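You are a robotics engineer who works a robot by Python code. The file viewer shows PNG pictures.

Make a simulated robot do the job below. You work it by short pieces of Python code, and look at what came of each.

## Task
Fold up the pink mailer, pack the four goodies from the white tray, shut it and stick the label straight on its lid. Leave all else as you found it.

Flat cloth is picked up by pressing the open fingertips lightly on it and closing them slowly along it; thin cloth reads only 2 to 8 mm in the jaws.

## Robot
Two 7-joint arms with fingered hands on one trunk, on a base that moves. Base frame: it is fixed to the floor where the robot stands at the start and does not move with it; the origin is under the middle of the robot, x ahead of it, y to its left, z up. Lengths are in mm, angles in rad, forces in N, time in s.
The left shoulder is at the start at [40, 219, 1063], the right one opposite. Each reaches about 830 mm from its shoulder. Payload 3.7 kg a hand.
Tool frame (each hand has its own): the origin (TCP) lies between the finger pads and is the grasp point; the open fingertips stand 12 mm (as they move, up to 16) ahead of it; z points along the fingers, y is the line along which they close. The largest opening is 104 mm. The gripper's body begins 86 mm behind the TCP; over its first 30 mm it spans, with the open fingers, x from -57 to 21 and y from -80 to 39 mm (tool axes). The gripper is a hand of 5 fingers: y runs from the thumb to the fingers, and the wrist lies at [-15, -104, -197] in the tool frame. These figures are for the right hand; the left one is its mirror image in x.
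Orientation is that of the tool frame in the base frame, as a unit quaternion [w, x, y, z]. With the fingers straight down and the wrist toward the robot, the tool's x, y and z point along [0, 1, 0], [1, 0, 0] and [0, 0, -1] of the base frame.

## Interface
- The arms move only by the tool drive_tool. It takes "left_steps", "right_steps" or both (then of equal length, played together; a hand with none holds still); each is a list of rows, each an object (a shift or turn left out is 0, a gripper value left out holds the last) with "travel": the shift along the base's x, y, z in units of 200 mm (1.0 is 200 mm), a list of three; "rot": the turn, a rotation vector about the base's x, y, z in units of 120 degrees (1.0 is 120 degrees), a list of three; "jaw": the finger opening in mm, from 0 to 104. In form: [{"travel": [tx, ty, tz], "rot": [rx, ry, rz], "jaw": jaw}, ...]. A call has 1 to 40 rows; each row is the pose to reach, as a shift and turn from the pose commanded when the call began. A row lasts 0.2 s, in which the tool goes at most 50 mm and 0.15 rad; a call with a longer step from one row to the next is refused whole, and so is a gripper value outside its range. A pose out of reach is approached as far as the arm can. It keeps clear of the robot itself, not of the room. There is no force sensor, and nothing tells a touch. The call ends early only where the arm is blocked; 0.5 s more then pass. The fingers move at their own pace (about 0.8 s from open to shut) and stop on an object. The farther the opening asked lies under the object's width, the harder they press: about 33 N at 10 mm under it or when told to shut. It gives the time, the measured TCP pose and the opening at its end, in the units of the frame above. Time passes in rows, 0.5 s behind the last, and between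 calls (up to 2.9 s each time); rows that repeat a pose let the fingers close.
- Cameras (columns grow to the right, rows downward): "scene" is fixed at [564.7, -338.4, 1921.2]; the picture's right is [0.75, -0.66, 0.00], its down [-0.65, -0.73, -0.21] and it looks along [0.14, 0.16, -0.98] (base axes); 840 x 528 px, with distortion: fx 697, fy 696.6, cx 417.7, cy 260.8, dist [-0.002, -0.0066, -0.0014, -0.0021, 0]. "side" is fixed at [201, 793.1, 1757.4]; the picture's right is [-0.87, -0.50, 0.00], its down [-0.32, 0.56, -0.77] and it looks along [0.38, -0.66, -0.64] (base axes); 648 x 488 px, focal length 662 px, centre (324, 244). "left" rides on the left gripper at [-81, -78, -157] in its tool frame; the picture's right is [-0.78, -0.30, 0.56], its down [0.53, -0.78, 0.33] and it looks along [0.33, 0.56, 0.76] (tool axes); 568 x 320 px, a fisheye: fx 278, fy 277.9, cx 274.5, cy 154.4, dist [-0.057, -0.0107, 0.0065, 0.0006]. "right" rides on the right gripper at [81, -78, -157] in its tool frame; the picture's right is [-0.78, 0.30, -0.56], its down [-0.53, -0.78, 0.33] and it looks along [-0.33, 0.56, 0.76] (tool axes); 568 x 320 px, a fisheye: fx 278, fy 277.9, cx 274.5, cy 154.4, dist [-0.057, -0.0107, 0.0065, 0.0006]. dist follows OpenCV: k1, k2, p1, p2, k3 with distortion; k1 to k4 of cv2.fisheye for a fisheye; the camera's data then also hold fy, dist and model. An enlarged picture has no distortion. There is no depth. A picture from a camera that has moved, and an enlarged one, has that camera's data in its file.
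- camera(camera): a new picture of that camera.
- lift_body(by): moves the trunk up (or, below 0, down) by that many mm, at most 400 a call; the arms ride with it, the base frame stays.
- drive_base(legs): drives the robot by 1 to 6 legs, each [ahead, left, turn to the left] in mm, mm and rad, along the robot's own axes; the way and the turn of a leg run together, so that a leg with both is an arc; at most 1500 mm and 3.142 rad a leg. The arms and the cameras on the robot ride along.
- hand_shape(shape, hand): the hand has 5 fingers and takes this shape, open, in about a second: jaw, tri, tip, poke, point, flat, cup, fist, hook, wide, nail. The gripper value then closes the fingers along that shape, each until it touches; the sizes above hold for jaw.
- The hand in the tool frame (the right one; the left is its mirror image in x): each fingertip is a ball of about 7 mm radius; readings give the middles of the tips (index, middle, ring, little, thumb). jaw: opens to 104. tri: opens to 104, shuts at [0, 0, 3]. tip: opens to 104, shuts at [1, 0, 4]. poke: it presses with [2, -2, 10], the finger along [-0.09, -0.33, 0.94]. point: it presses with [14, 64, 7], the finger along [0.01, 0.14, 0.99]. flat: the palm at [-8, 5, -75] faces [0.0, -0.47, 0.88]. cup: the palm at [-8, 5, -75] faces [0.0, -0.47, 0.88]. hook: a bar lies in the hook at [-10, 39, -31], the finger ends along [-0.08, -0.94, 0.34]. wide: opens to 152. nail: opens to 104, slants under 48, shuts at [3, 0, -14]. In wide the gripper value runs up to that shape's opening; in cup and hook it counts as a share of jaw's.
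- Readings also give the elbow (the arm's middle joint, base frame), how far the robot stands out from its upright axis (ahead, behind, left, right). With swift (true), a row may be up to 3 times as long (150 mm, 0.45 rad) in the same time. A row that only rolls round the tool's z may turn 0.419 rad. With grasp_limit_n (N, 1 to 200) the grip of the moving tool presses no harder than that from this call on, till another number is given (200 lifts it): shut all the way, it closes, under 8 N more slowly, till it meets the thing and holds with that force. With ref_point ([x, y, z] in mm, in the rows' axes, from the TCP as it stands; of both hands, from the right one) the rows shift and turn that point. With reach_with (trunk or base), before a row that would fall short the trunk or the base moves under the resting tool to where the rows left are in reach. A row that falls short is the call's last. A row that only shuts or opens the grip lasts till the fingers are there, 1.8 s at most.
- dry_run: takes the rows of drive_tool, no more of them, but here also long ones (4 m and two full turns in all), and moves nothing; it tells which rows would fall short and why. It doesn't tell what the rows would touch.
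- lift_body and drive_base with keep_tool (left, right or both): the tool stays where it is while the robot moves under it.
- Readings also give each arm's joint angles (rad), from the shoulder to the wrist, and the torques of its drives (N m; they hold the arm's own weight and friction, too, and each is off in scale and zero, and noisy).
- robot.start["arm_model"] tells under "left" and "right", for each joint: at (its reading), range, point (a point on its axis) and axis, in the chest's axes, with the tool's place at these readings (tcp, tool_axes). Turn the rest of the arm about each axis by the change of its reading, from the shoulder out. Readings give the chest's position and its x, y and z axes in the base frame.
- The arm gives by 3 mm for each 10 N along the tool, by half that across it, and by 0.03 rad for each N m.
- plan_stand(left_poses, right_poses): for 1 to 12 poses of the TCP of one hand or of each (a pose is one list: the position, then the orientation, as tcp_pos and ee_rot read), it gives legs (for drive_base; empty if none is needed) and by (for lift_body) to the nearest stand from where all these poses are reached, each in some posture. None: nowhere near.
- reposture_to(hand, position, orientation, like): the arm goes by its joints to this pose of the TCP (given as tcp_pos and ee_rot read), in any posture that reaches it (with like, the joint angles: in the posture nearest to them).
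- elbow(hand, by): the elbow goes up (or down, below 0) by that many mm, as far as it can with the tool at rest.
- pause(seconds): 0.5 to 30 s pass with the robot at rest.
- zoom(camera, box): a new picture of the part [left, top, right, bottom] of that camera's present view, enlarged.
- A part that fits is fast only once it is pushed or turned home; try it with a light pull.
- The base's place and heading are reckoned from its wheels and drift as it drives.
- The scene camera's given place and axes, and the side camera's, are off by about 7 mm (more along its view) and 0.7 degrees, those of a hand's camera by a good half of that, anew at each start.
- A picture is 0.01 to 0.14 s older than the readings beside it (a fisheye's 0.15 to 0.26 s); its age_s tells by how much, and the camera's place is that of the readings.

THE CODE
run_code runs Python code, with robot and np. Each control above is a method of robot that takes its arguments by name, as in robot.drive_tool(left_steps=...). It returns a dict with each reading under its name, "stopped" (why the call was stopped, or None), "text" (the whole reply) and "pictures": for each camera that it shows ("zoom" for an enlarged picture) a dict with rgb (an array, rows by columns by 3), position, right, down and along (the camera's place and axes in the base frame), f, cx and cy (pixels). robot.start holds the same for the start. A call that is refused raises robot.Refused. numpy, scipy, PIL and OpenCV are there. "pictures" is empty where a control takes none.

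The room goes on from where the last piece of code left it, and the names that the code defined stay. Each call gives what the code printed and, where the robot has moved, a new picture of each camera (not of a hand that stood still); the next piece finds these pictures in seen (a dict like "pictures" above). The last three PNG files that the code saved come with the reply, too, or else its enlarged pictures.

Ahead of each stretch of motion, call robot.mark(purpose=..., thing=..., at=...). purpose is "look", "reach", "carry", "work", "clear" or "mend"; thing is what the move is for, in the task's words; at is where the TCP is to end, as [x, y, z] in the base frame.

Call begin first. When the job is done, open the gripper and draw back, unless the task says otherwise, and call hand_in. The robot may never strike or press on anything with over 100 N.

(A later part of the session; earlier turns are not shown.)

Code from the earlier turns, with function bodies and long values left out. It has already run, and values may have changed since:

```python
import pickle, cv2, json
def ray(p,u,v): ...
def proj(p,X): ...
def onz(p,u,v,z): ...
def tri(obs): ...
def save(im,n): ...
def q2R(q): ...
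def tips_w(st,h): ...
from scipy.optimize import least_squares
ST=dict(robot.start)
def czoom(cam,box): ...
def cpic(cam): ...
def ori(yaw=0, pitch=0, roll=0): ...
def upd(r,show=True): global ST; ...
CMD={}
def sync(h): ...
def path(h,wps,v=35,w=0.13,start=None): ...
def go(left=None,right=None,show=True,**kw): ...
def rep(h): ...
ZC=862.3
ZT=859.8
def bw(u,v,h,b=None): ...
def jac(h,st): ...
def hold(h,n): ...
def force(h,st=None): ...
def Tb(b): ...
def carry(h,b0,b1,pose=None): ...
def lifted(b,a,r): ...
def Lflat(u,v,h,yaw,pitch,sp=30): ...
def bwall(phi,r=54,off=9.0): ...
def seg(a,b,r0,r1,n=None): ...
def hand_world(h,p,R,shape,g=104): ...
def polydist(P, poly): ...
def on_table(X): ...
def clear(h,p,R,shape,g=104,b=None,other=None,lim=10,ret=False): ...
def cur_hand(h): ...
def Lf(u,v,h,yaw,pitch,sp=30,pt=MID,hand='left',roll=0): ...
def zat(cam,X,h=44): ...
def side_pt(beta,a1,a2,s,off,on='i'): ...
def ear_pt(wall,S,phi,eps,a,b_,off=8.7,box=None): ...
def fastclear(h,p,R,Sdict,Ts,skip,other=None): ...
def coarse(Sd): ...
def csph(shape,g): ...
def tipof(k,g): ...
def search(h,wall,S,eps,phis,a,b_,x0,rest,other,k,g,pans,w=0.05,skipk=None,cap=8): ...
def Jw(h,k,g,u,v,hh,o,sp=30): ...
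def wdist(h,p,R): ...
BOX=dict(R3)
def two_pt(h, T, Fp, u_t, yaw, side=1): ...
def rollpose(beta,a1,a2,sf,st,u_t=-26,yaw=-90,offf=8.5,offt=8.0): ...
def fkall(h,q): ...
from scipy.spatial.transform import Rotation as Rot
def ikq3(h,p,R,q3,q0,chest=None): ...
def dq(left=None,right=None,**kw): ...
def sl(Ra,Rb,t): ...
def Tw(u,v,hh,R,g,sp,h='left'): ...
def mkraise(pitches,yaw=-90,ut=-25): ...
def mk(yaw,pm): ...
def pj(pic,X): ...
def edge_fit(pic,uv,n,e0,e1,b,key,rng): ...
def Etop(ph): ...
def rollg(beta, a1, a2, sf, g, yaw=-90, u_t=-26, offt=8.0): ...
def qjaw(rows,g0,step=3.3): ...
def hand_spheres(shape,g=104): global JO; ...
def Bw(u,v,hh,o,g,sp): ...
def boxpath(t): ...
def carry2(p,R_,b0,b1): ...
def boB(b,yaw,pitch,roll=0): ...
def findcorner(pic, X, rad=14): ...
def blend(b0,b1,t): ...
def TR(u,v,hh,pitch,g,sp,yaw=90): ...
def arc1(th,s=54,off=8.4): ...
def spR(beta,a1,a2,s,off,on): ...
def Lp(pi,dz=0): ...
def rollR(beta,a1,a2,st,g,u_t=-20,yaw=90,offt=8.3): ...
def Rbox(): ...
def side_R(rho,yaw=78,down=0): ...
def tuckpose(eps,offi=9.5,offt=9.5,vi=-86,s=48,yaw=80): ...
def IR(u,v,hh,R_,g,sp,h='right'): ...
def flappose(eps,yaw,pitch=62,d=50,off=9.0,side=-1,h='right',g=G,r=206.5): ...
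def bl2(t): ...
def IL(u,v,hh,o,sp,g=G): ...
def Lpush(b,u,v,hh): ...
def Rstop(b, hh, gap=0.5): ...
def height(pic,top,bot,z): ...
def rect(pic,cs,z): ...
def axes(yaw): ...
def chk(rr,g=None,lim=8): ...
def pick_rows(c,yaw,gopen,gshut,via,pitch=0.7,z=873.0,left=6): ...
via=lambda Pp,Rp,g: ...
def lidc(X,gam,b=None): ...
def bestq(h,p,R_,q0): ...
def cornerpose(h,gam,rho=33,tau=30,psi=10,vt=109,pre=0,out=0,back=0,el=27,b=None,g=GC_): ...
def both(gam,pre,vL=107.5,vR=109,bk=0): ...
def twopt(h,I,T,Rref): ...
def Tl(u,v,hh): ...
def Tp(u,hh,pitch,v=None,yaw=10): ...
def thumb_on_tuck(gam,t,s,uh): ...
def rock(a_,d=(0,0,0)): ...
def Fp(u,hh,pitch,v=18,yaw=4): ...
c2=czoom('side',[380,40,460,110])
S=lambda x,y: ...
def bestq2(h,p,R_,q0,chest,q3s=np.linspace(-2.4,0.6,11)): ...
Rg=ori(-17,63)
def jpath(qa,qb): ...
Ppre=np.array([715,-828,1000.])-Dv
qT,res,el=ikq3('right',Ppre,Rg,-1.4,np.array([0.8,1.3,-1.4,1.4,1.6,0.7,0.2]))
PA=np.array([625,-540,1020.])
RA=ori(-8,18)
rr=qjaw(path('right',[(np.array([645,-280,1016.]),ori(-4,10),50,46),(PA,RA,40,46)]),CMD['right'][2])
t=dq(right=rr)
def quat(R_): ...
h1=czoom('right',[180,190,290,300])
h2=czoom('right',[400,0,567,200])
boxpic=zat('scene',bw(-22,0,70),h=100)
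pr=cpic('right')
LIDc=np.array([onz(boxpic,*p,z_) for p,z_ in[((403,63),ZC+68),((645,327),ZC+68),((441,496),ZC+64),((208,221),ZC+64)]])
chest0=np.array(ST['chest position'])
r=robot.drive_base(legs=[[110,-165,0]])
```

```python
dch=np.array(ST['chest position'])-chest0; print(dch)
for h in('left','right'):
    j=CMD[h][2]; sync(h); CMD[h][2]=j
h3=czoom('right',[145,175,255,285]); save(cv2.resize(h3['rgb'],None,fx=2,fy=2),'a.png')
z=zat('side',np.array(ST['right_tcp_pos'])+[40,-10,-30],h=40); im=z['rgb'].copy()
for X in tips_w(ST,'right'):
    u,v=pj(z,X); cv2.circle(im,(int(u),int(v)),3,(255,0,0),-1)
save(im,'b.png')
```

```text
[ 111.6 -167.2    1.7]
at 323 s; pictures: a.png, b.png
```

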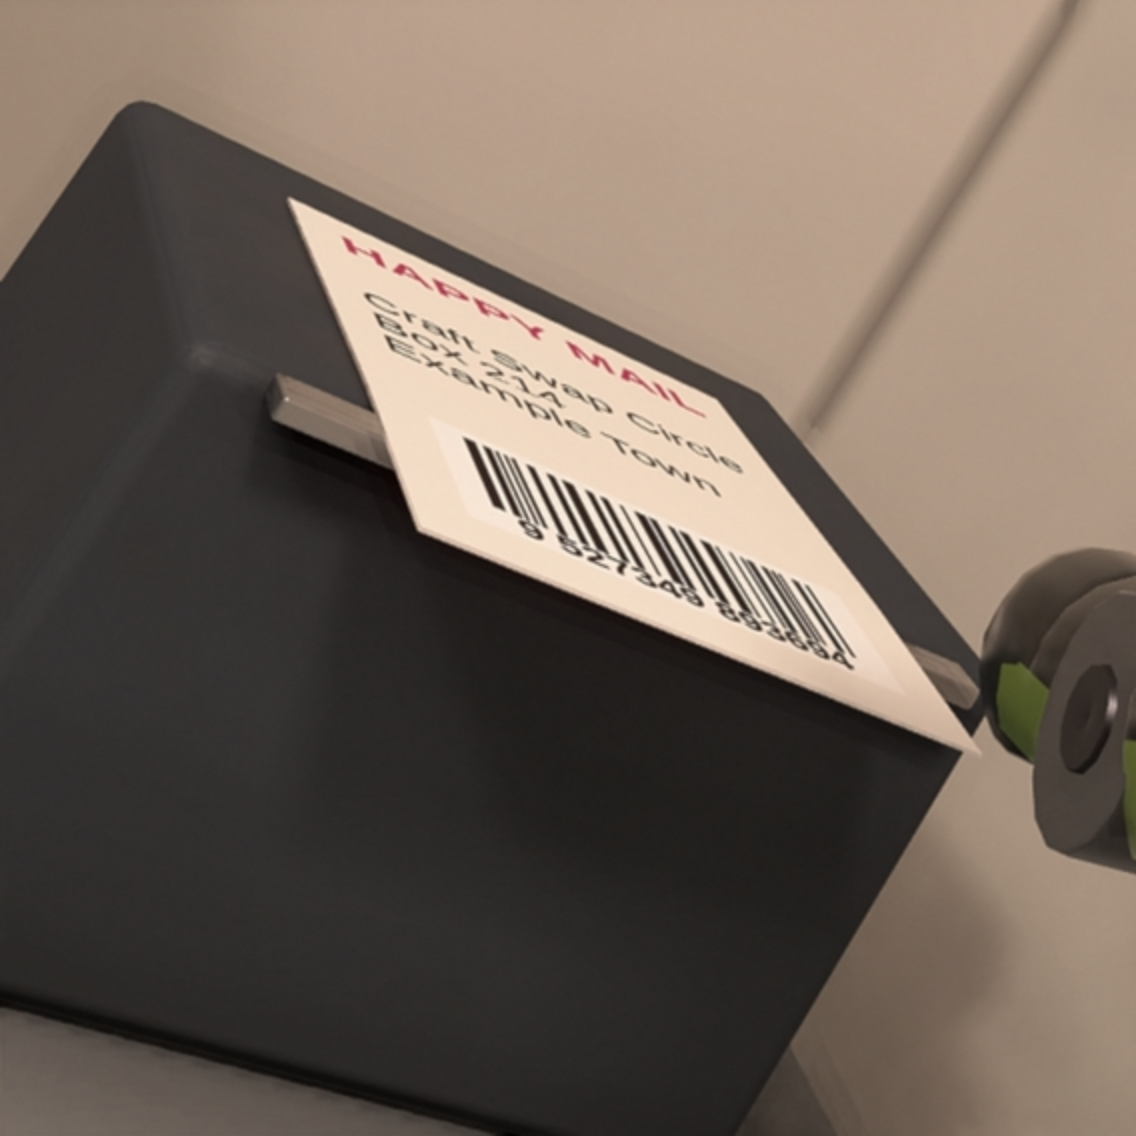

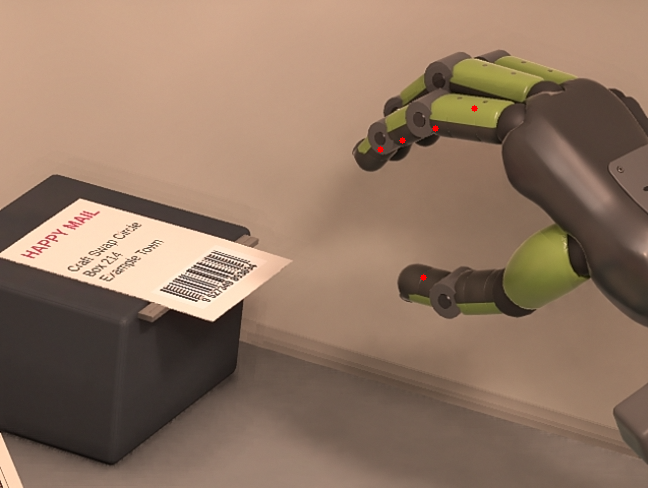

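```python
cs=[(287/2,197/2),(419/2,528/2),(981/2,754/2),(715/2,391/2)]
for z_ in(932,933,934,935,936):
    lab=rect(h3,cs,z_); print(z_,lab['c'].round(1),round(lab['L'],1),round(lab['W'],1),round(lab['a'],1),lab['P'].round(0).tolist(),'bar',onz(h3,272/2,400/2,z_-0.5).round(0))
def fitlab(pic,cs,L=114.6,W=76.8,x0=None):
    P=np.array([[L/2,W/2,0],[-L/2,W/2,0],[-L/2,-W/2,0],[L/2,-W/2,0]])
    def f(x): return (proj(pic,P@Rot.from_euler('ZYX',x[3:],degrees=True).as_matrix().T+x[:3])-np.array(cs)).ravel()
    s=least_squares(f,x0); return s.x,np.abs(s.fun).max()
x,e=fitlab(h3,cs,x0=np.array([850,-862,934,-6,0,0.])); print(x.round(1),e)
```

```text
932 [ 859.2 -872. ] 122.4 80.5 173.2 [[921.0, -838.0], [802.0, -825.0], [795.0, -904.0], [919.0, -920.0]] bar [ 827. -814.  932.]
933 [ 855.4 -869.8] 120.8 79.5 173.2 [[916.0, -837.0], [799.0, -824.0], [792.0, -902.0], [914.0, -917.0]] bar [ 823. -812.  932.]
934 [ 851.6 -867.6] 119.2 78.4 173.2 [[912.0, -835.0], [796.0, -822.0], [789.0, -899.0], [910.0, -914.0]] bar [ 820. -811.  934.]
935 [ 847.8 -865.3] 117.5 77.3 173.2 [[907.0, -833.0], [793.0, -820.0], [786.0, -896.0], [905.0, -912.0]] bar [ 817. -810.  934.]
936 [ 844.1 -863.1] 115.9 76.3 173.2 [[903.0, -831.0], [790.0, -819.0], [783.0, -894.0], [901.0, -909.0]] bar [ 813. -808.  936.]
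[ 850.1 -866.6  934.3   -5.8   -0.5   -0.5] 1.4706892135797602
at 323 s; pictures: none, as the robot has not moved
```

```python
fl,ll=axes(-6.2); En=np.array([791,-859.3,934.5])
Pg=En+10*fl+3*ll+[0,0,1.6]; Rg=ori(-16,65); print(Pg,(Pg+Rg@[-15,-104,-197]).round(0),wdist('right',Pg,Rg))
rr=path('right',[(Pg-38*fl+[0,4,12],Rg,None,30),(Pg-12*fl+[0,0,1],Rg,None,18),(Pg,Rg,None,9)])
for r_ in rr:
    Hs=hand_world('right',r_[0],r_[1],'jaw',43); print(r_[0].round(0),(r_[0]+r_[1]@tipof('t',43)).round(0),min((round(float((S[:,2]-S[:,3]).min())),k) for k,S in Hs.items()))
t=dq(right=rr); print(t)
if t.startswith('every'):
    robot.mark(purpose='reach',thing='label',at=[float(x) for x in Pg])
    r=go(right=rr); print(ST['right_elbow'],tips_w(ST,'right').round(1))
    h4=czoom('right',[190,140,350,300]); save(cv2.resize(h4['rgb'],None,fx=2,fy=2),'a.png')
    z=zat('side',Pg+[-30,0,-15],h=40); save(z['rgb'],'b.png')
```

```text
[ 801.3 -857.4  936.1] [ 583. -810.  925.] 562.1104787602366
[ 735. -838.  975.] [ 725. -835.  947.] (913, 'wrist')
[ 752. -845.  956.] [ 742. -842.  929.] (892, 'wrist')
[ 768. -851.  945.] [ 759. -848.  918.] (878, 'wrist')
[ 783. -855.  939.] [ 774. -852.  911.] (872, 'wrist')
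[ 794. -857.  937.] [ 785. -854.  909.] (870, 'wrist')
[ 801. -857.  936.] [ 792. -855.  909.] (869, 'wrist')
every row is in reach
right at [800.2, -856.0, 936.4] err [-1.1  1.4  0.3] rot err [0.1 0.  0.1] gap 42.6 q [0.824, 1.309, -1.436, 0.955, 1.567, 0.81, 0.183] tau [8.61, 10.48, 6.2, -1.01, 0.18, 1.17, 0.05] t 324.4
[368.2, -688.7, 1084.0] [[ 816.9 -855.   961.7]
 [ 812.9 -870.9  960.8]
 [ 804.2 -886.5  962.1]
 [ 791.2 -897.   969.6]
 [ 791.  -853.4  908.9]]
at 324 s; pictures: scene, right, side, a.png, b.png
```

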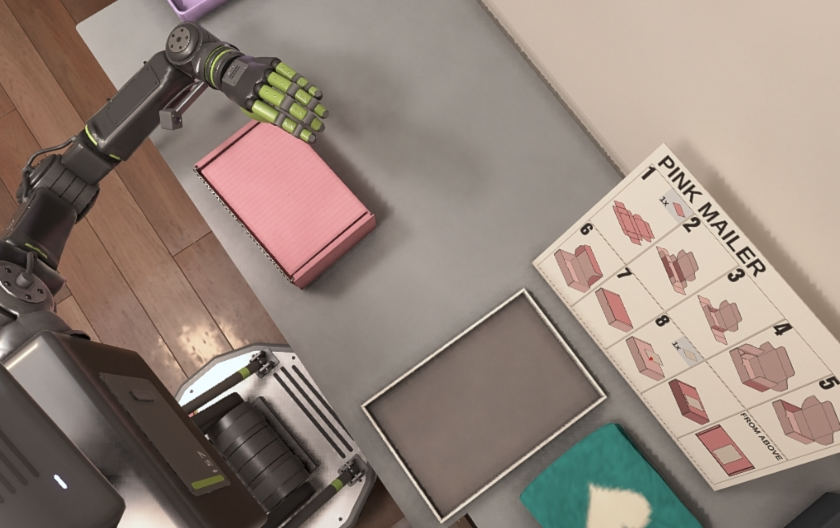

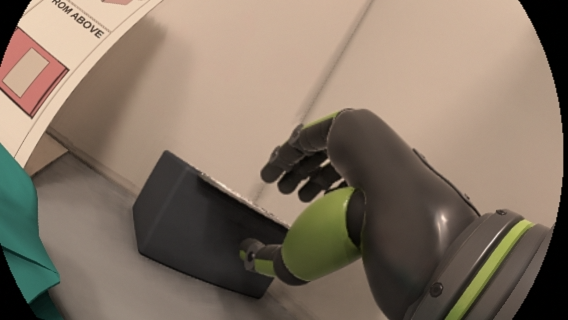

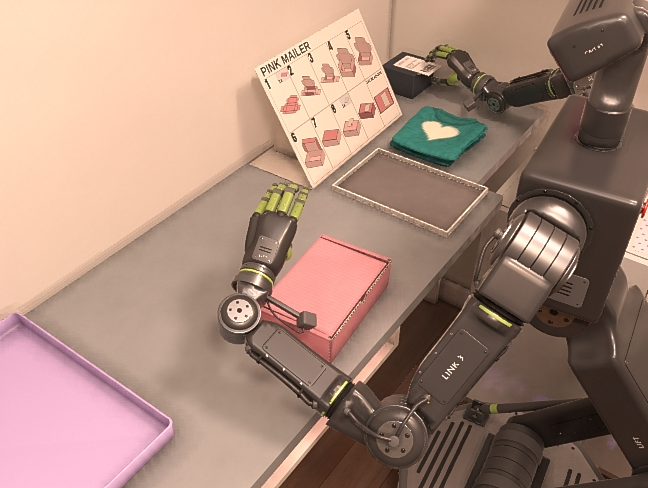

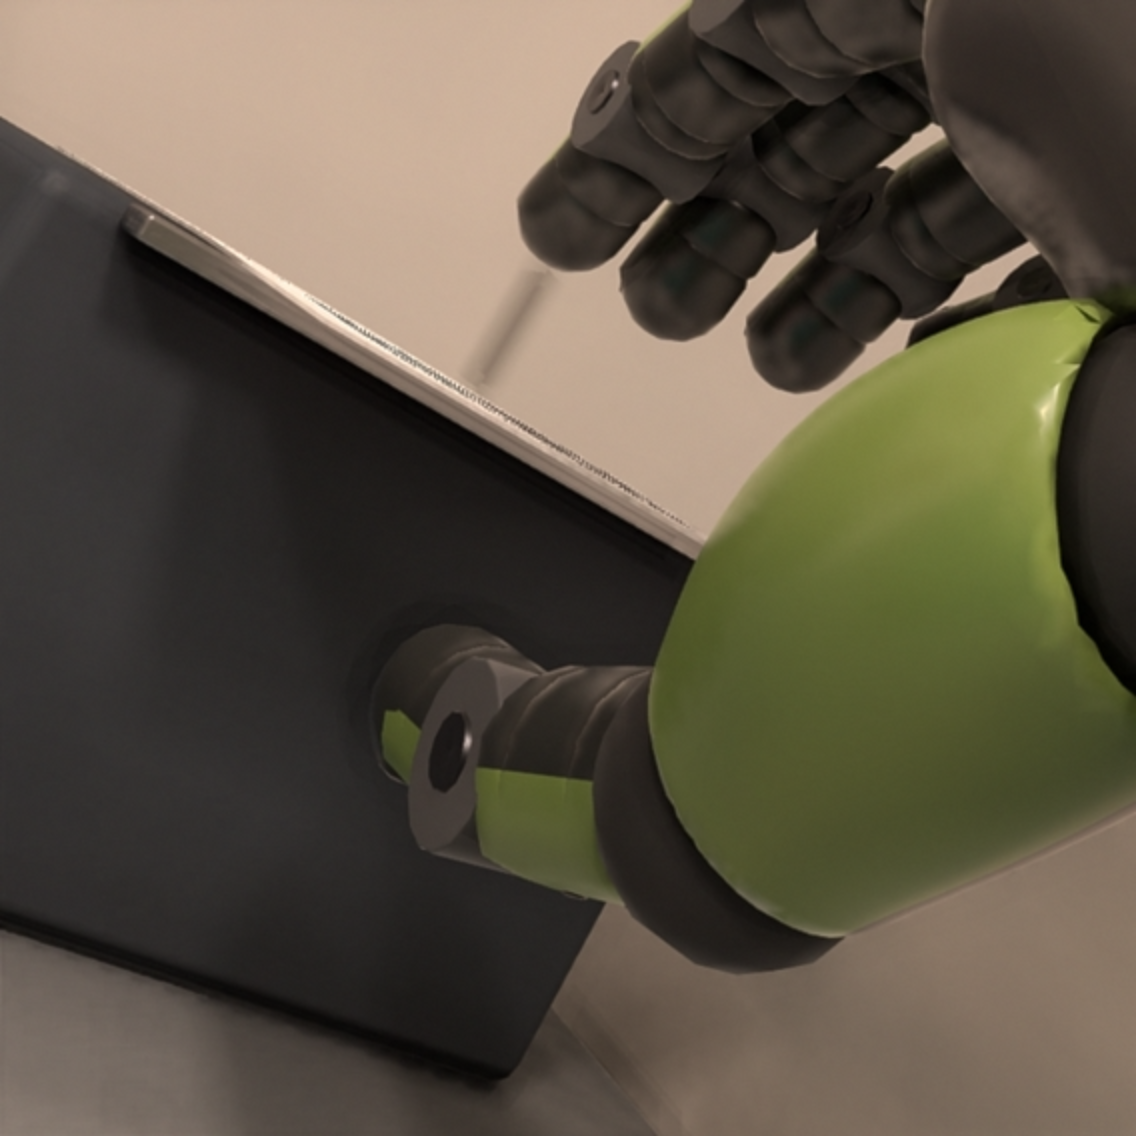

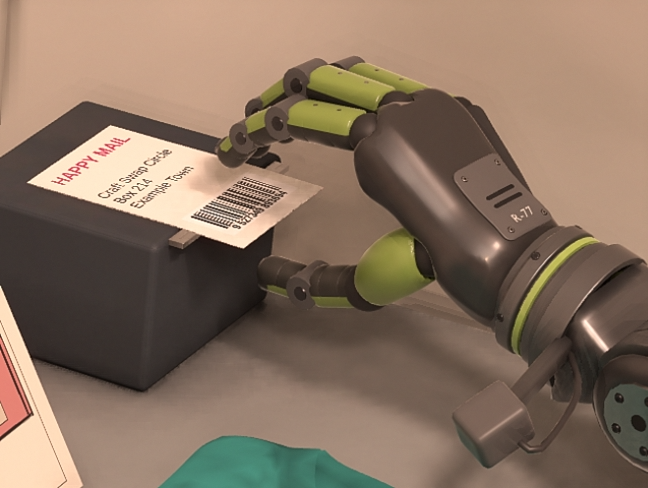

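```python
print('cam',np.round(h4['position'],1))
for n,o in {'near L':[(h3,419/2,528/2),(h4,305/2,303/2)],'bar':[(h3,272/2,400/2),(h4,133/2,212/2)]}.items():
    X,e=tri(o); print(n,X.round(1),e,'along',round(float((X-En)@fl),1))
Rm=q2R(ST['right_ee_rot']); Pm=np.array(ST['right_tcp_pos'])
for k in 'imrt': X=Pm+Rm@tipof(k,0); print(k,X.round(1),'along',round(float((X-En)@fl),1),'left',round(float((X-En)@ll),1))
o,d=ray(h4,650/2,515/2); print('edge ray at x',o+d*((En-o)@fl)/(d@fl))
```

```text
cam [ 654.7 -732.9  938.6]
near L [ 790.4 -816.5  936.7] [2.3, 2.3] along -5.3
bar [ 813.3 -806.7  935.8] [1.3, 1.3] along 16.5
i [ 808.2 -852.   941.1] along 16.3 left 9.1
m [ 803.5 -868.4  941. ] along 13.4 left -7.7
r [ 796.1 -882.9  943.6] along 7.6 left -22.9
t [ 799.6 -855.8  927.9] along 8.1 left 4.4
edge ray at x [ 790.3 -865.3  936.4]
at 324 s; pictures: none, as the robot has not moved
```

```python
P2=Pg-0.5*fl+[0,-1,1.8]
rows=[(P2,Rg,30),(P2,Rg,0)]
robot.mark(purpose='reach',thing='label',at=[float(x) for x in P2])
r=go(right=rows,grasp_limit_n=18); print(np.array(ST['right_fingertips'])); force('right')
zA=zat('side',Pg+[20,0,-15],h=36); save(zA['rgb'],'b.png')
h5=czoom('right',[160,130,330,300]); save(h5['rgb'],'a.png')
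```

```text
right at [801.0, -858.1, 940.7] err [0.2 0.2 2.8] rot err [-0.1 -0.3  0.1] gap 0.3 q [0.829, 1.311, -1.435, 0.949, 1.564, 0.808, 0.187] tau [7.49, 8.28, 4.38, -1.02, -0.17, 0.35, 0.21] t 326.3
[[  7.8   3.7   3.7]
 [-10.8   3.4   3.8]
 [-27.3   2.2   1.5]
 [-43.2   2.7 -11.9]
 [ -0.1  -9.1   2.9]]
right wrist residual [-0.18, -0.56, 0.1] min-norm F [ 0.3  0.5 -2.7]
at 326 s; pictures: scene, right, side, b.png, a.png
```

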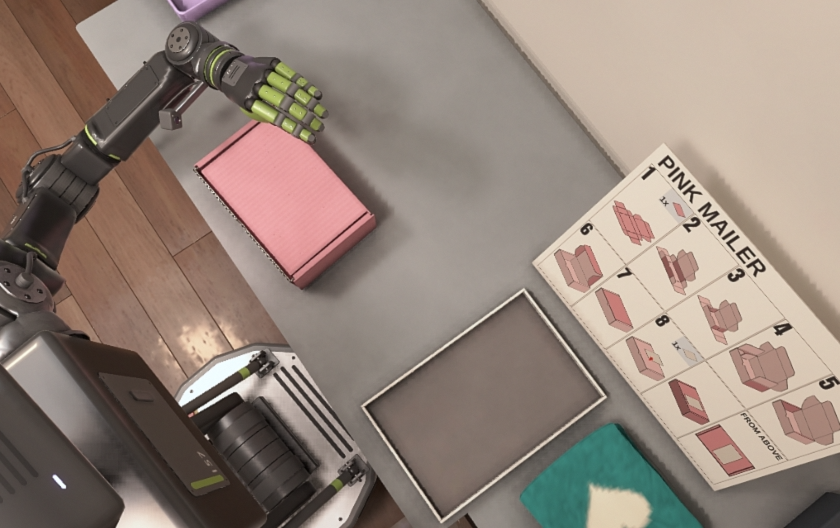

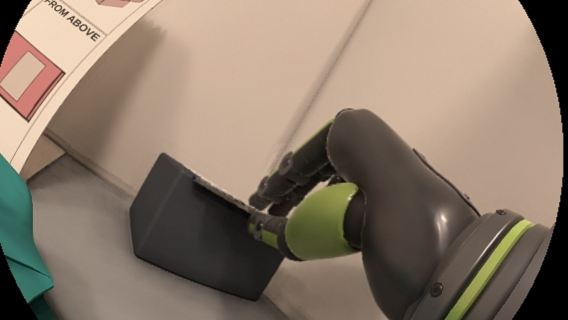

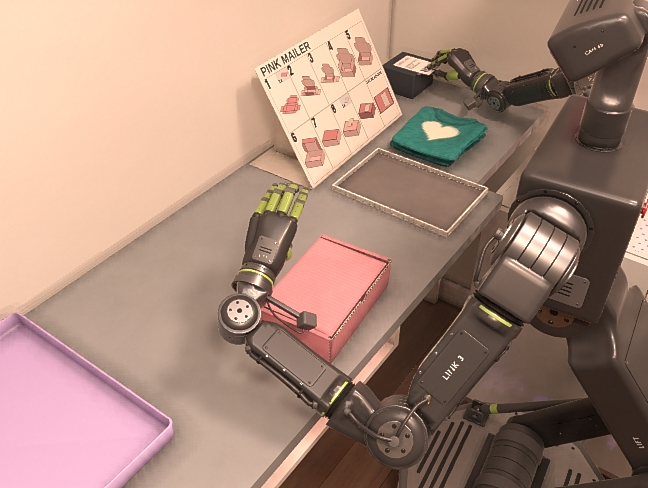

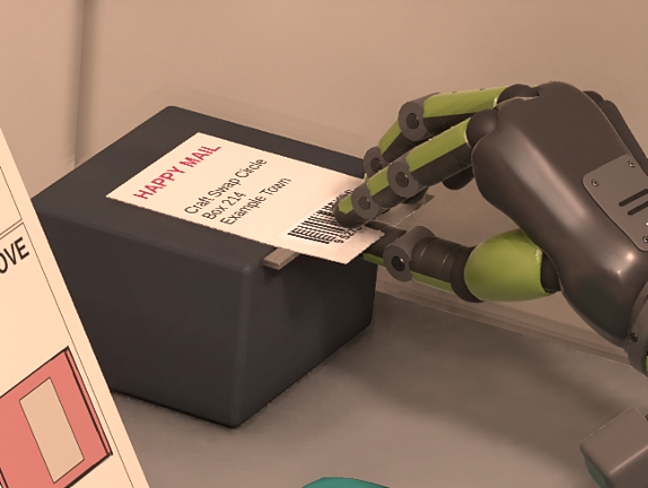

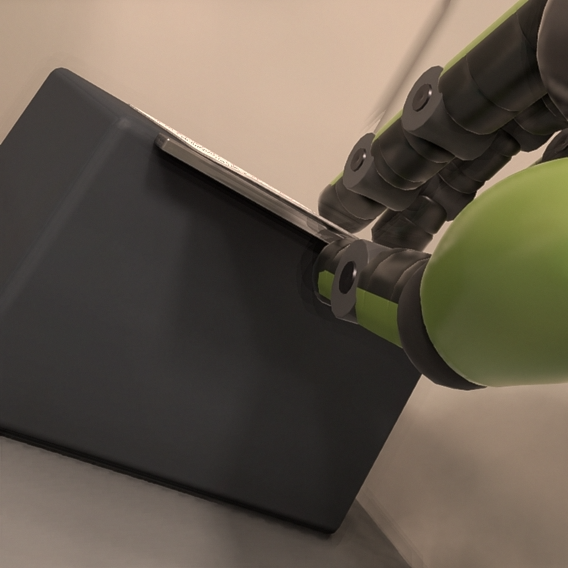

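```python
rows=[(P2-a_*fl+[0,0,z_],Rg,0) for a_,z_ in[(1,5),(5,11),(12,18)]]
robot.mark(purpose='work',thing='label (peel it off the dispenser)',at=[float(x) for x in rows[-1][0]])
r=go(right=rows); print(np.array(ST['right_fingertips'])); force('right')
zB=zat('side',Pg+[20,0,-15],h=36); save(zB['rgb'],'b.png')
h5=czoom('right',[160,130,330,300]); save(h5['rgb'],'a.png')
```

```text
right at [787.3, -854.5, 958.1] err [-1.5  2.5  2.2] rot err [ 0.1 -0.1  0.2] gap 0.3 q [0.82, 1.396, -1.417, 1.075, 1.604, 0.791, 0.134] tau [9.03, 9.8, 6.56, -1.59, 0.07, 1.02, 0.12] t 327.9
[[  9.    1.4   4. ]
 [ -9.8   4.5   4.8]
 [-26.2  -2.2  -1.3]
 [-41.7   2.4 -11.8]
 [  0.1  -7.    1.9]]
right wrist residual [0.1, 0.1, 0.01] min-norm F [-0.2 -0.6  0.5]
at 328 s; pictures: scene, right, side, b.png, a.png
```

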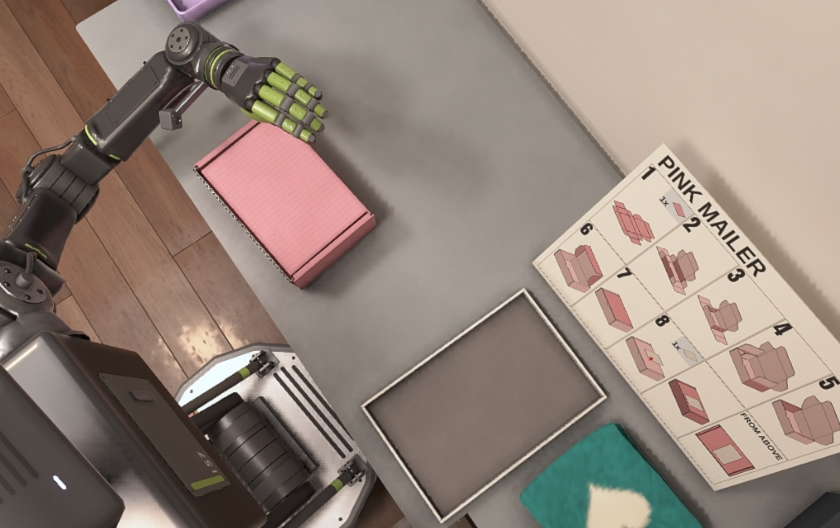

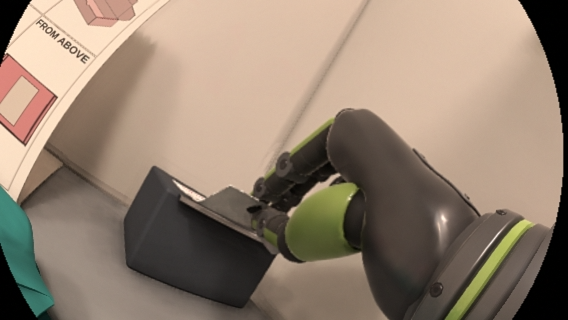

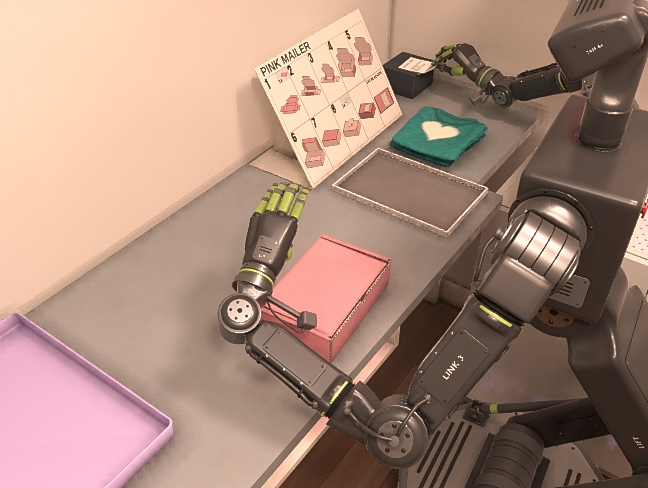

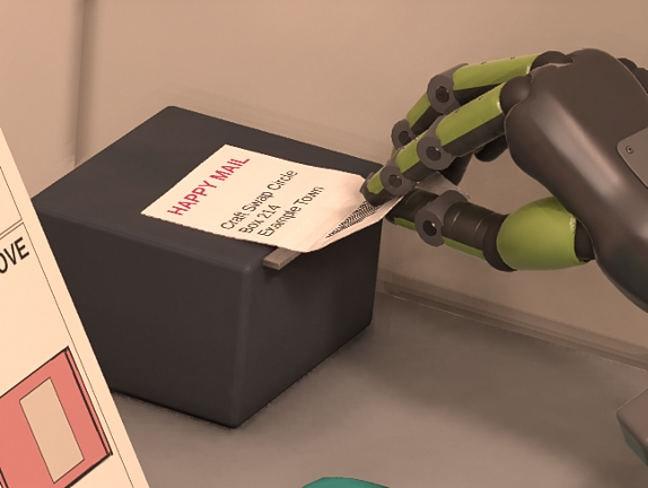

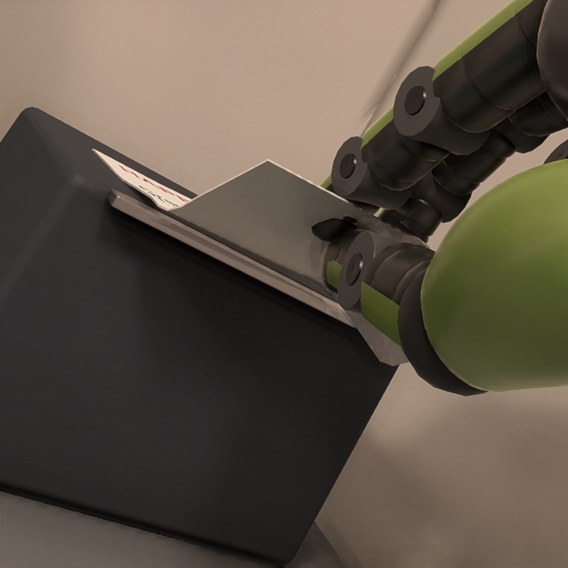

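```python
rows=path('right',[(P2-28*fl+[0,4,45],Rg,0,18),(P2-70*fl+[0,30,95],Rg,0,32)])
t=dq(right=rows); print(t)
robot.mark(purpose='carry',thing='label',at=[600.,21.,955.])
r=go(right=rows,grasp_limit_n=11); print(np.array(ST['right_fingertips']))
zB=zat('side',np.array(ST['right_tcp_pos'])+[30,0,-40],h=40); save(zB['rgb'],'b.png')
h5=czoom('right',[110,120,310,320]); save(cv2.resize(h5['rgb'],None,fx=2,fy=2),'a.png')
```

```text
every row is in reach
right at [732.6, -821.9, 1032.5] err [ 1.4 -1.1 -0.4] rot err [ 0.1 -0.1  0.2] gap 0.3 q [0.817, 1.721, -1.381, 1.543, 1.806, 0.764, -0.086] tau [5.46, 9.48, 7.27, -1.4, -0.17, 1.11, 0.15] t 329.5
[[  4.    0.7   4.2]
 [-10.5   2.2   4.1]
 [-26.6  -2.3  -1. ]
 [-41.7   2.4 -11.8]
 [  1.7  -8.    3.1]]
at 329 s; pictures: scene, right, side, b.png, a.png
```

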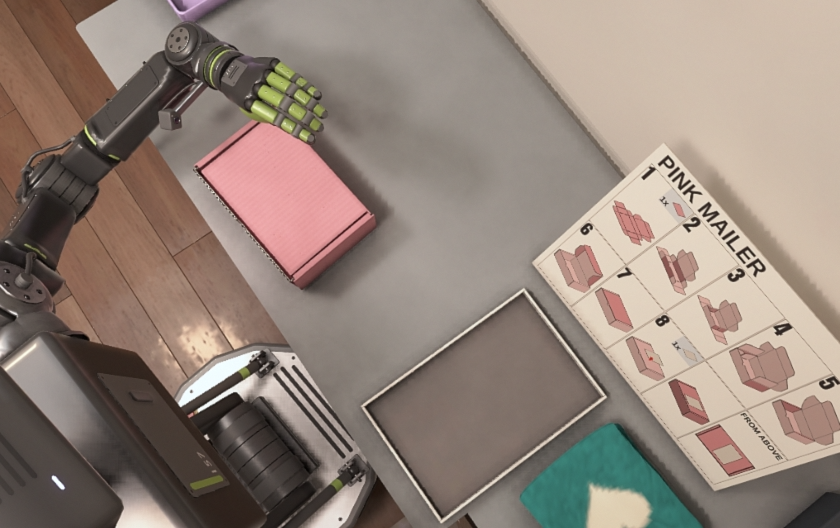

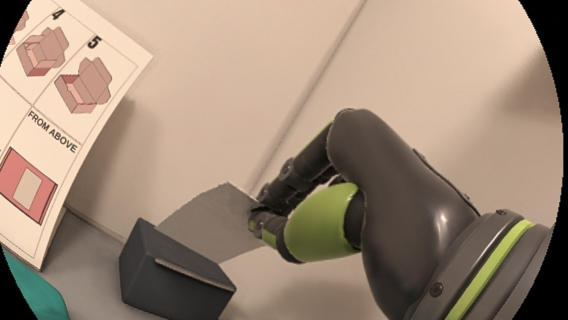

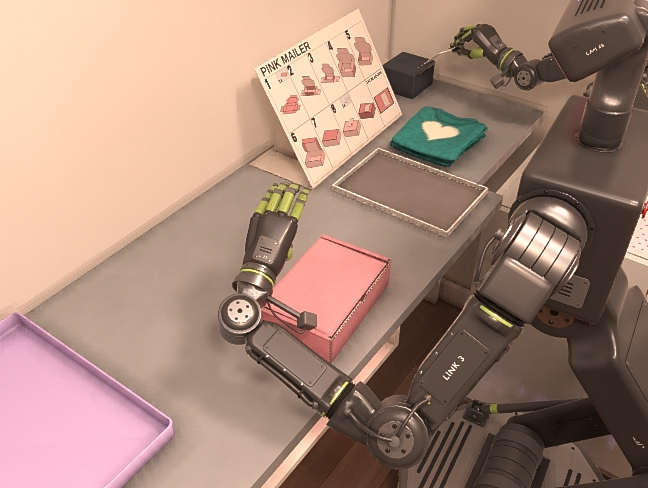

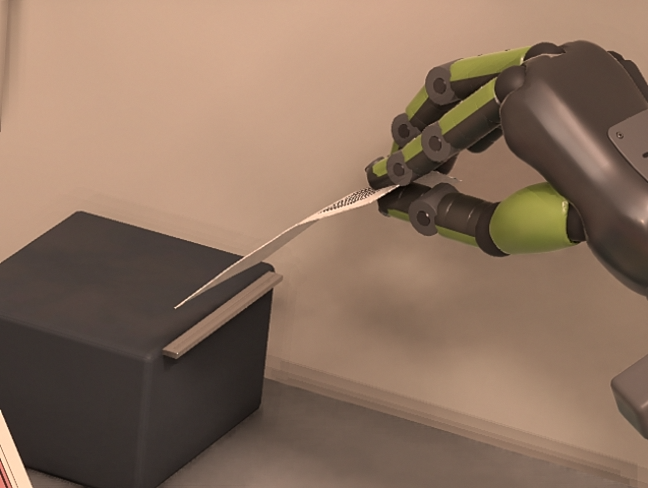

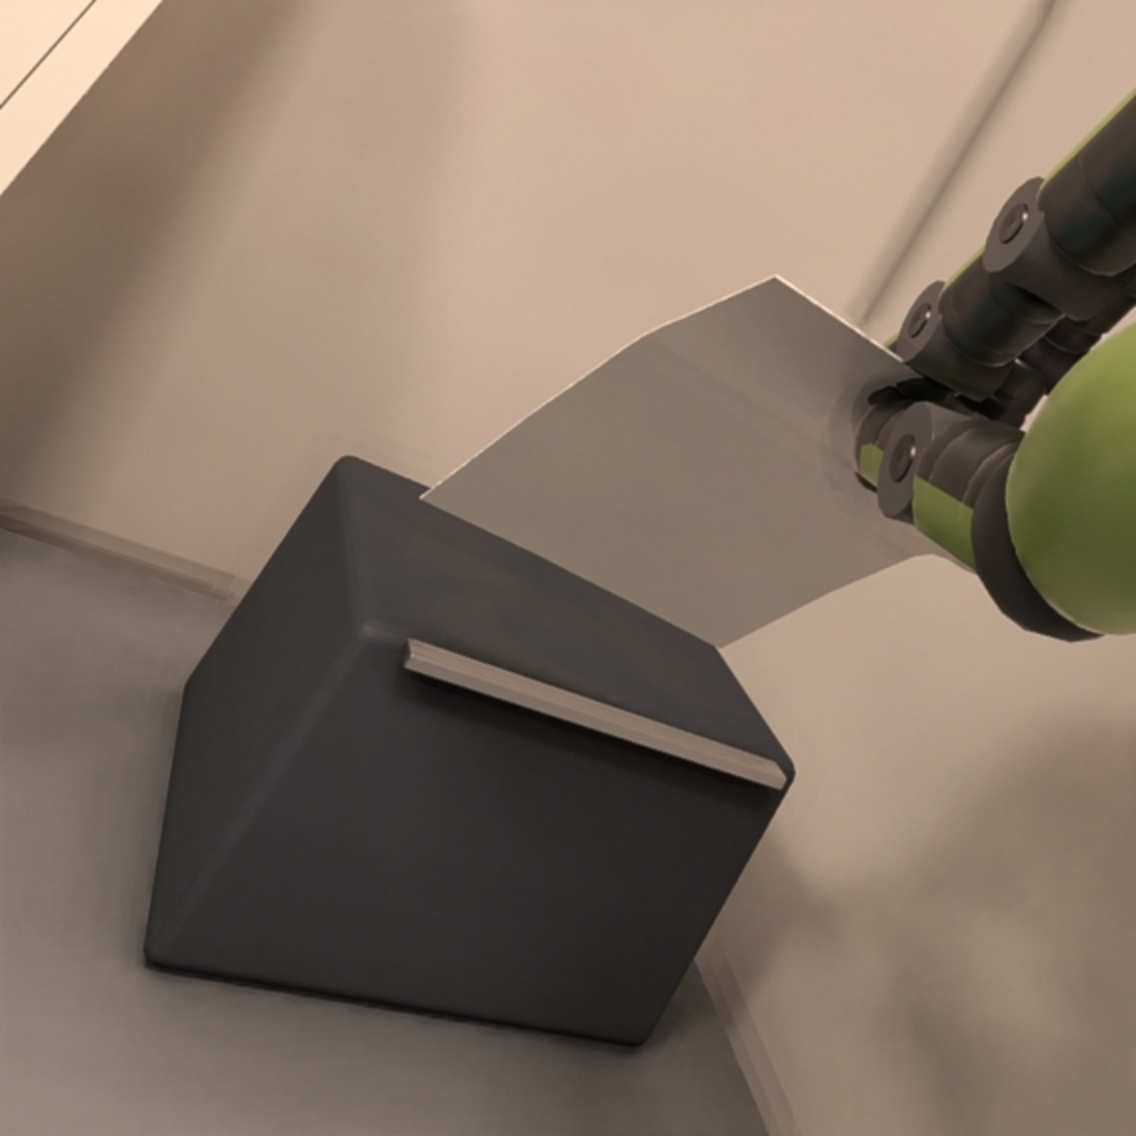

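```python
LL,LW=114.6,76.8
def labpts(x):
    """x: near-edge middle (3), yaw, pitch (down), roll, two bends; rows: near, joint 1, joint 2, far; columns: left, right"""
    R_=Rot.from_euler('ZYX',x[3:6],degrees=True).as_matrix(); c=np.array(x[:3]); out=[]
    for i in range(4):
        out.append([c+R_[:,1]*LW/2,c-R_[:,1]*LW/2])
        if i<3:
            c=c+R_[:,0]*LL/3
            if i<2: R_=R_@Rot.from_euler('y',x[6+i],degrees=True).as_matrix()
    return np.array(out)
def fitlabel(obs,x0,lines=(),pin=None):
    def f(x):
        P=labpts(x); r=[]
        for pic,u,v,i,j in obs:
            o,d=ray(pic,u,v); r+=list(np.cross(d,P[i,j]-o))
        for pic,u,v,(i,j),(k,l) in lines:
            o,d=ray(pic,u,v); n=np.cross(d,P[k,l]-P[i,j]); r.append(n@(P[i,j]-o)/np.linalg.norm(n))
        if pin is not None:
            n=np.cross(P[1,0]-P[0,0],P[0,0]-P[0,1]); r.append(n@(pin-P[0,0])/np.linalg.norm(n))
        return np.r_[r,0.01*(x-x0)]
    s=least_squares(f,np.array(x0,float),loss='soft_l1'); print(s.x.round(1),'res',np.abs(s.fun).max().round(1)); return s.x
Tw_=tips_w(ST,'right'); pin=(Tw_[0]+Tw_[4])/2
obs=[(h5,776/2,276/2,0,0),(h5,420/2,497/2,3,0),(h5,718/2,648/2,3,1),(h5,640/2,338/2,1,0),(h5,930/2,553/2,1,1)]
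xl=fitlabel(obs,np.r_[pin+[-8,0,6],-6,35,0,8,3],lines=[(h5,900/2,360/2,(0,0),(0,1)),(h5,530/2,415/2,(1,0),(2,0)),(h5,810/2,602/2,(2,1),(3,1))],pin=pin)
P=labpts(xl); print(P.round(1)); Rm=q2R(ST['right_ee_rot']); Pm=np.array(ST['right_tcp_pos']); print('in tool',((P-Pm)@Rm).round(1))
def drawlab(pic,P,col=(0,0,255)):
    im=pic['rgb'].copy()
    for i in range(4): cv2.line(im,*[tuple(np.int32(pj(pic,X))) for X in P[i]],col,1,cv2.LINE_AA)
    for j in range(2): cv2.polylines(im,[np.int32(proj(pic,P[:,j]))],False,col,1,cv2.LINE_AA)
    return im
save(drawlab(h5,P),'a.png'); save(drawlab(zB,P),'b.png')
```

```text
[ 725.7 -821.4 1034.3   -6.1   34.5    5.4    3.8    7.3] res 3.8
[[[ 731.9 -783.7 1037.3]
  [ 719.6 -859.2 1031.3]]

 [[ 763.1 -787.  1015.6]
  [ 750.9 -862.6 1009.6]]

 [[ 793.  -790.   991.9]
  [ 780.7 -865.6  986. ]]

 [[ 819.7 -792.2  964.7]
  [ 807.4 -867.8  958.7]]]
in tool [[[ 36.6  -0.5 -12.1]
  [-39.5  -2.   -1.6]]

 [[ 41.8  -7.   25.2]
  [-34.2  -8.5  35.6]]

 [[ 47.  -16.   62. ]
  [-29.  -17.5  72.4]]

 [[ 52.2 -29.6  97.3]
  [-23.9 -31.1 107.7]]]
at 329 s; pictures: a.png, b.png
```

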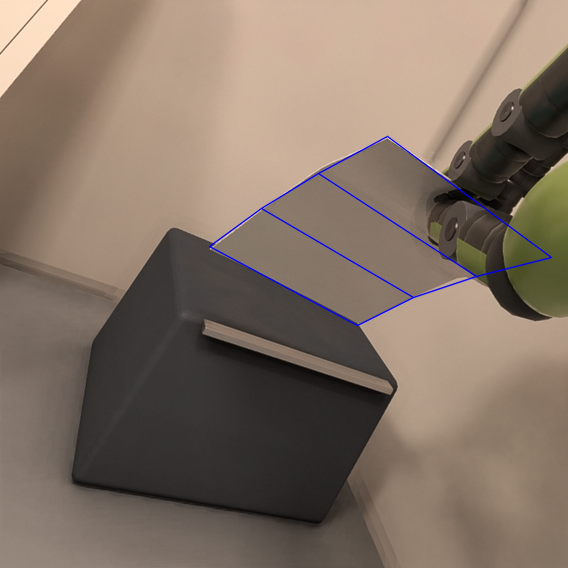

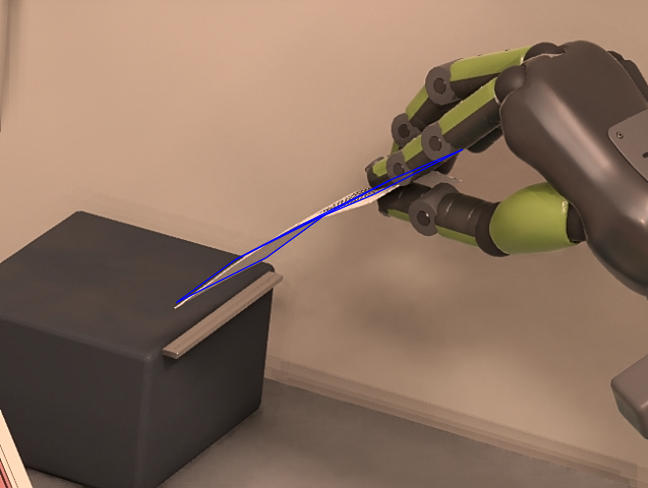

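```python
PT=(P-Pm)@Rm
robot.mark(purpose='carry',thing='label',at=[600.,21.,955.])
r=robot.drive_base(legs=[[-138,240,0]]); upd(r); print(r['stopped'],ST['robot x, y, heading'],ST['chest position'],ST['right_elbow'],ST['left_elbow'],np.array(ST['right_fingertips']))
for h in('left','right'):
    j=CMD[h][2]; sync(h); CMD[h][2]=j
h6=czoom('right',[110,120,310,320]); Rm=q2R(ST['right_ee_rot']); Pm=np.array(ST['right_tcp_pos']); Pw=PT@Rm.T+Pm
save(drawlab(h6,Pw),'a.png')
z=zat('scene',Pm+[30,0,-30],h=70); im=drawlab(z,Pw)
for X in tips_w(ST,'right'):
    u,v=pj(z,X); cv2.circle(im,(int(u),int(v)),3,(255,0,0),-1)
save(im,'b.png')
z2=zat('scene',np.array(ST['left_tcp_pos']),h=50); im=z2['rgb'].copy()
for X in tips_w(ST,'left'):
    u,v=pj(z2,X); cv2.circle(im,(int(u),int(v)),3,(255,0,0),-1)
save(im,'c.png')
```

```text
left [564.4, 277.6, 1044.1] [0.57, 0.808, 0.052, 0.143] gap 91.9 q [0.319, 0.7, -0.038, 1.628, 2.527, -1.227, -1.497]
right [601.3, -571.5, 1032.1] [0.427, 0.671, 0.51, 0.327] gap 0.3 q [0.817, 1.719, -1.381, 1.545, 1.806, 0.764, -0.086]
None [111.7, 78.7, 0.005] [115.1, 77.1, 1151.5] [140.1, -456.3, 1173.2] [246.7, 503.6, 931.2] [[  6.4   3.3   3.6]
 [-11.4   3.5   4.3]
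 [-26.6  -2.3  -1. ]
 [-41.7   2.4 -11.8]
 [  1.3  -7.2   3.4]]
at 332 s; pictures: scene, right, left, side, a.png, b.png, c.png
```

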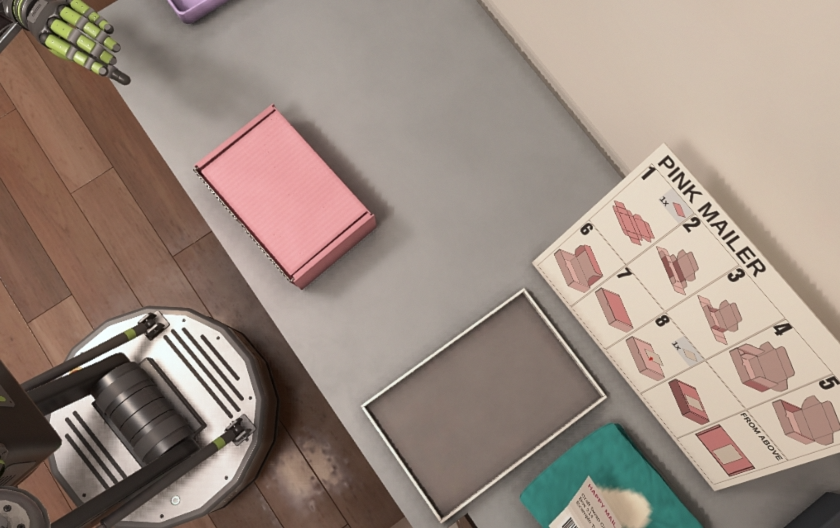

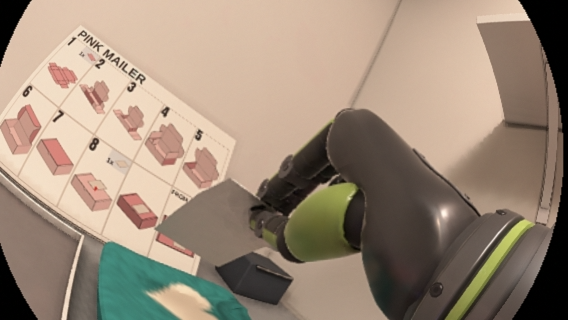

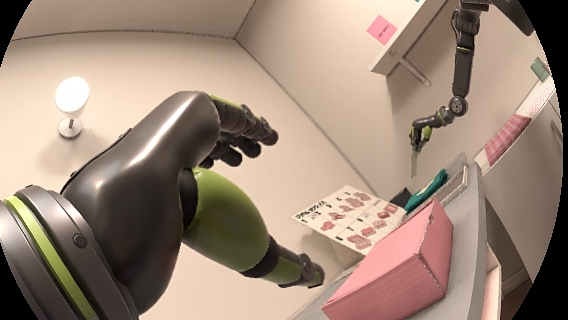

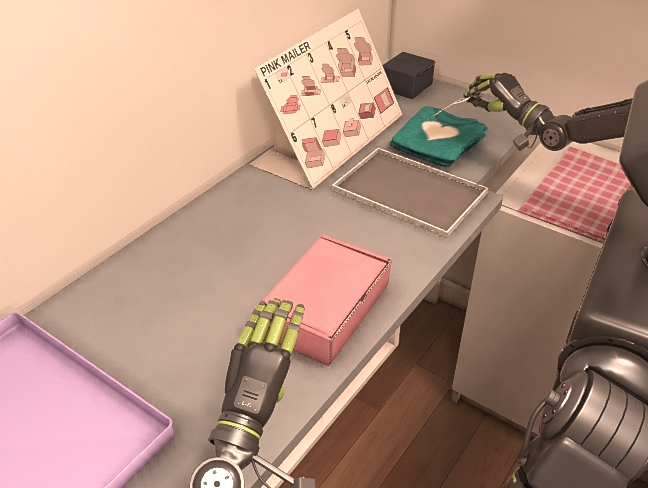

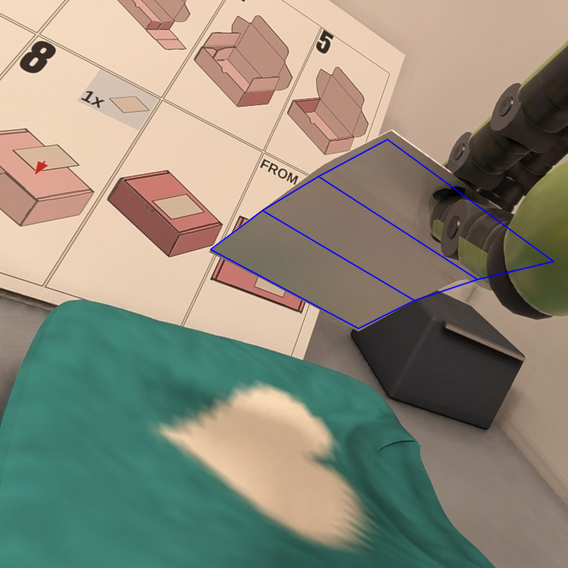

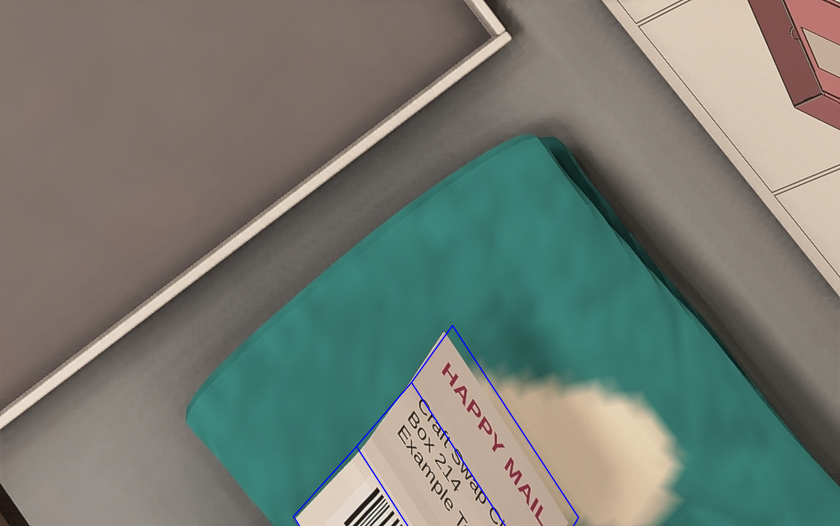

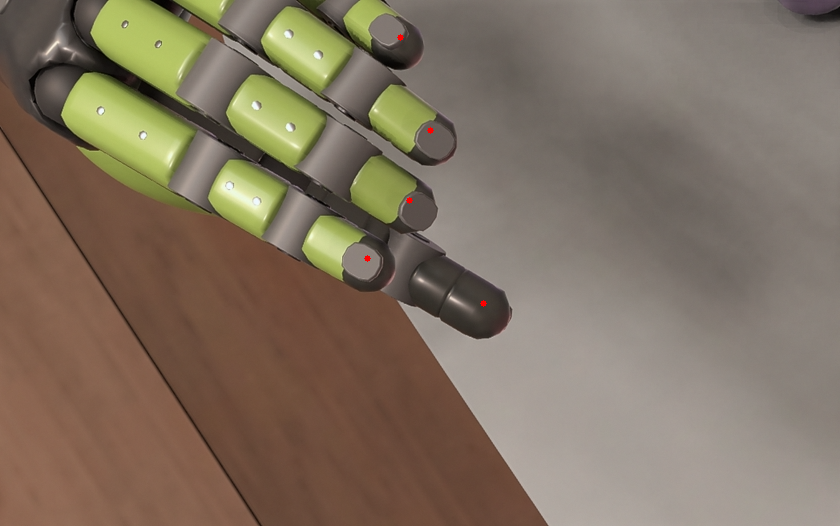

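```python
BOX.update(x=637.0,y=38.2,yaw=-0.3,B=93,lid=89,tuck=88,F=88,dL=89,dR=89)
vax=bw(0,1,0)-bw(0,0,0); uax=bw(1,0,0)-bw(0,0,0)
def align(R_,t_tool):
    a_=R_@t_tool/np.linalg.norm(t_tool); ax=np.cross(a_,vax); return Rot.from_rotvec(ax/np.linalg.norm(ax)*np.arctan2(np.linalg.norm(ax),a_@vax)).as_matrix()@R_
Rh=align(ori(-8,70),PT[3,0]-PT[3,1]); FE=np.array([692.3,18.0,930.3])
Ph=FE+[0,0,22]-Rh@PT[3].mean(0); print(Ph.round(1),(Ph+Rh@[-15,-104,-197]).round(0),wdist('right',Ph,Rh))
R_0=CMD['right'][1]
rr=path('right',[(np.array([650,-380,1040.]),sl(R_0,Rh,0.3),0,40),(np.array([655,-150,1040.]),sl(R_0,Rh,0.75),0,42),(Ph+[6,-30,8],Rh,0,38),(Ph,Rh,0,18)])
RLp=ori(-82,8); PLw=np.array([682,128,995.])
rl=qjaw(path('left',[(np.array([640,195,1030.]),sl(CMD['left'][1],RLp,0.6),60,30),(PLw,RLp,40,25)],w=0.12),CMD['left'][2]); rl[-1]=(rl[-1][0],rl[-1][1],rl[-2][2])
print(len(rr),len(rl),[round(wdist('right',x[0],x[1])) for x in rr],[round(x[2]) for x in rl])
print(clear('right',Ph,Rh,'jaw',0,other=hand_world('left',PLw,RLp,'jaw',40),lim=50))
rl=[tuple(CMD['left'])]*(len(rr)-len(rl))+rl
t=dq(left=rl,right=rr); print(t)
```

```text
[ 605.3   19.  1016. ] [384.  30. 985.] 331.90766296342747
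17 10 [446, 426, 407, 389, 371, 353, 337, 325, 316, 312, 312, 312, 310, 312, 317, 325, 332] [87, 81, 76, 71, 65, 60, 55, 50, 45, 45]

every row is in reach
at 332 s; pictures: scene, side
```

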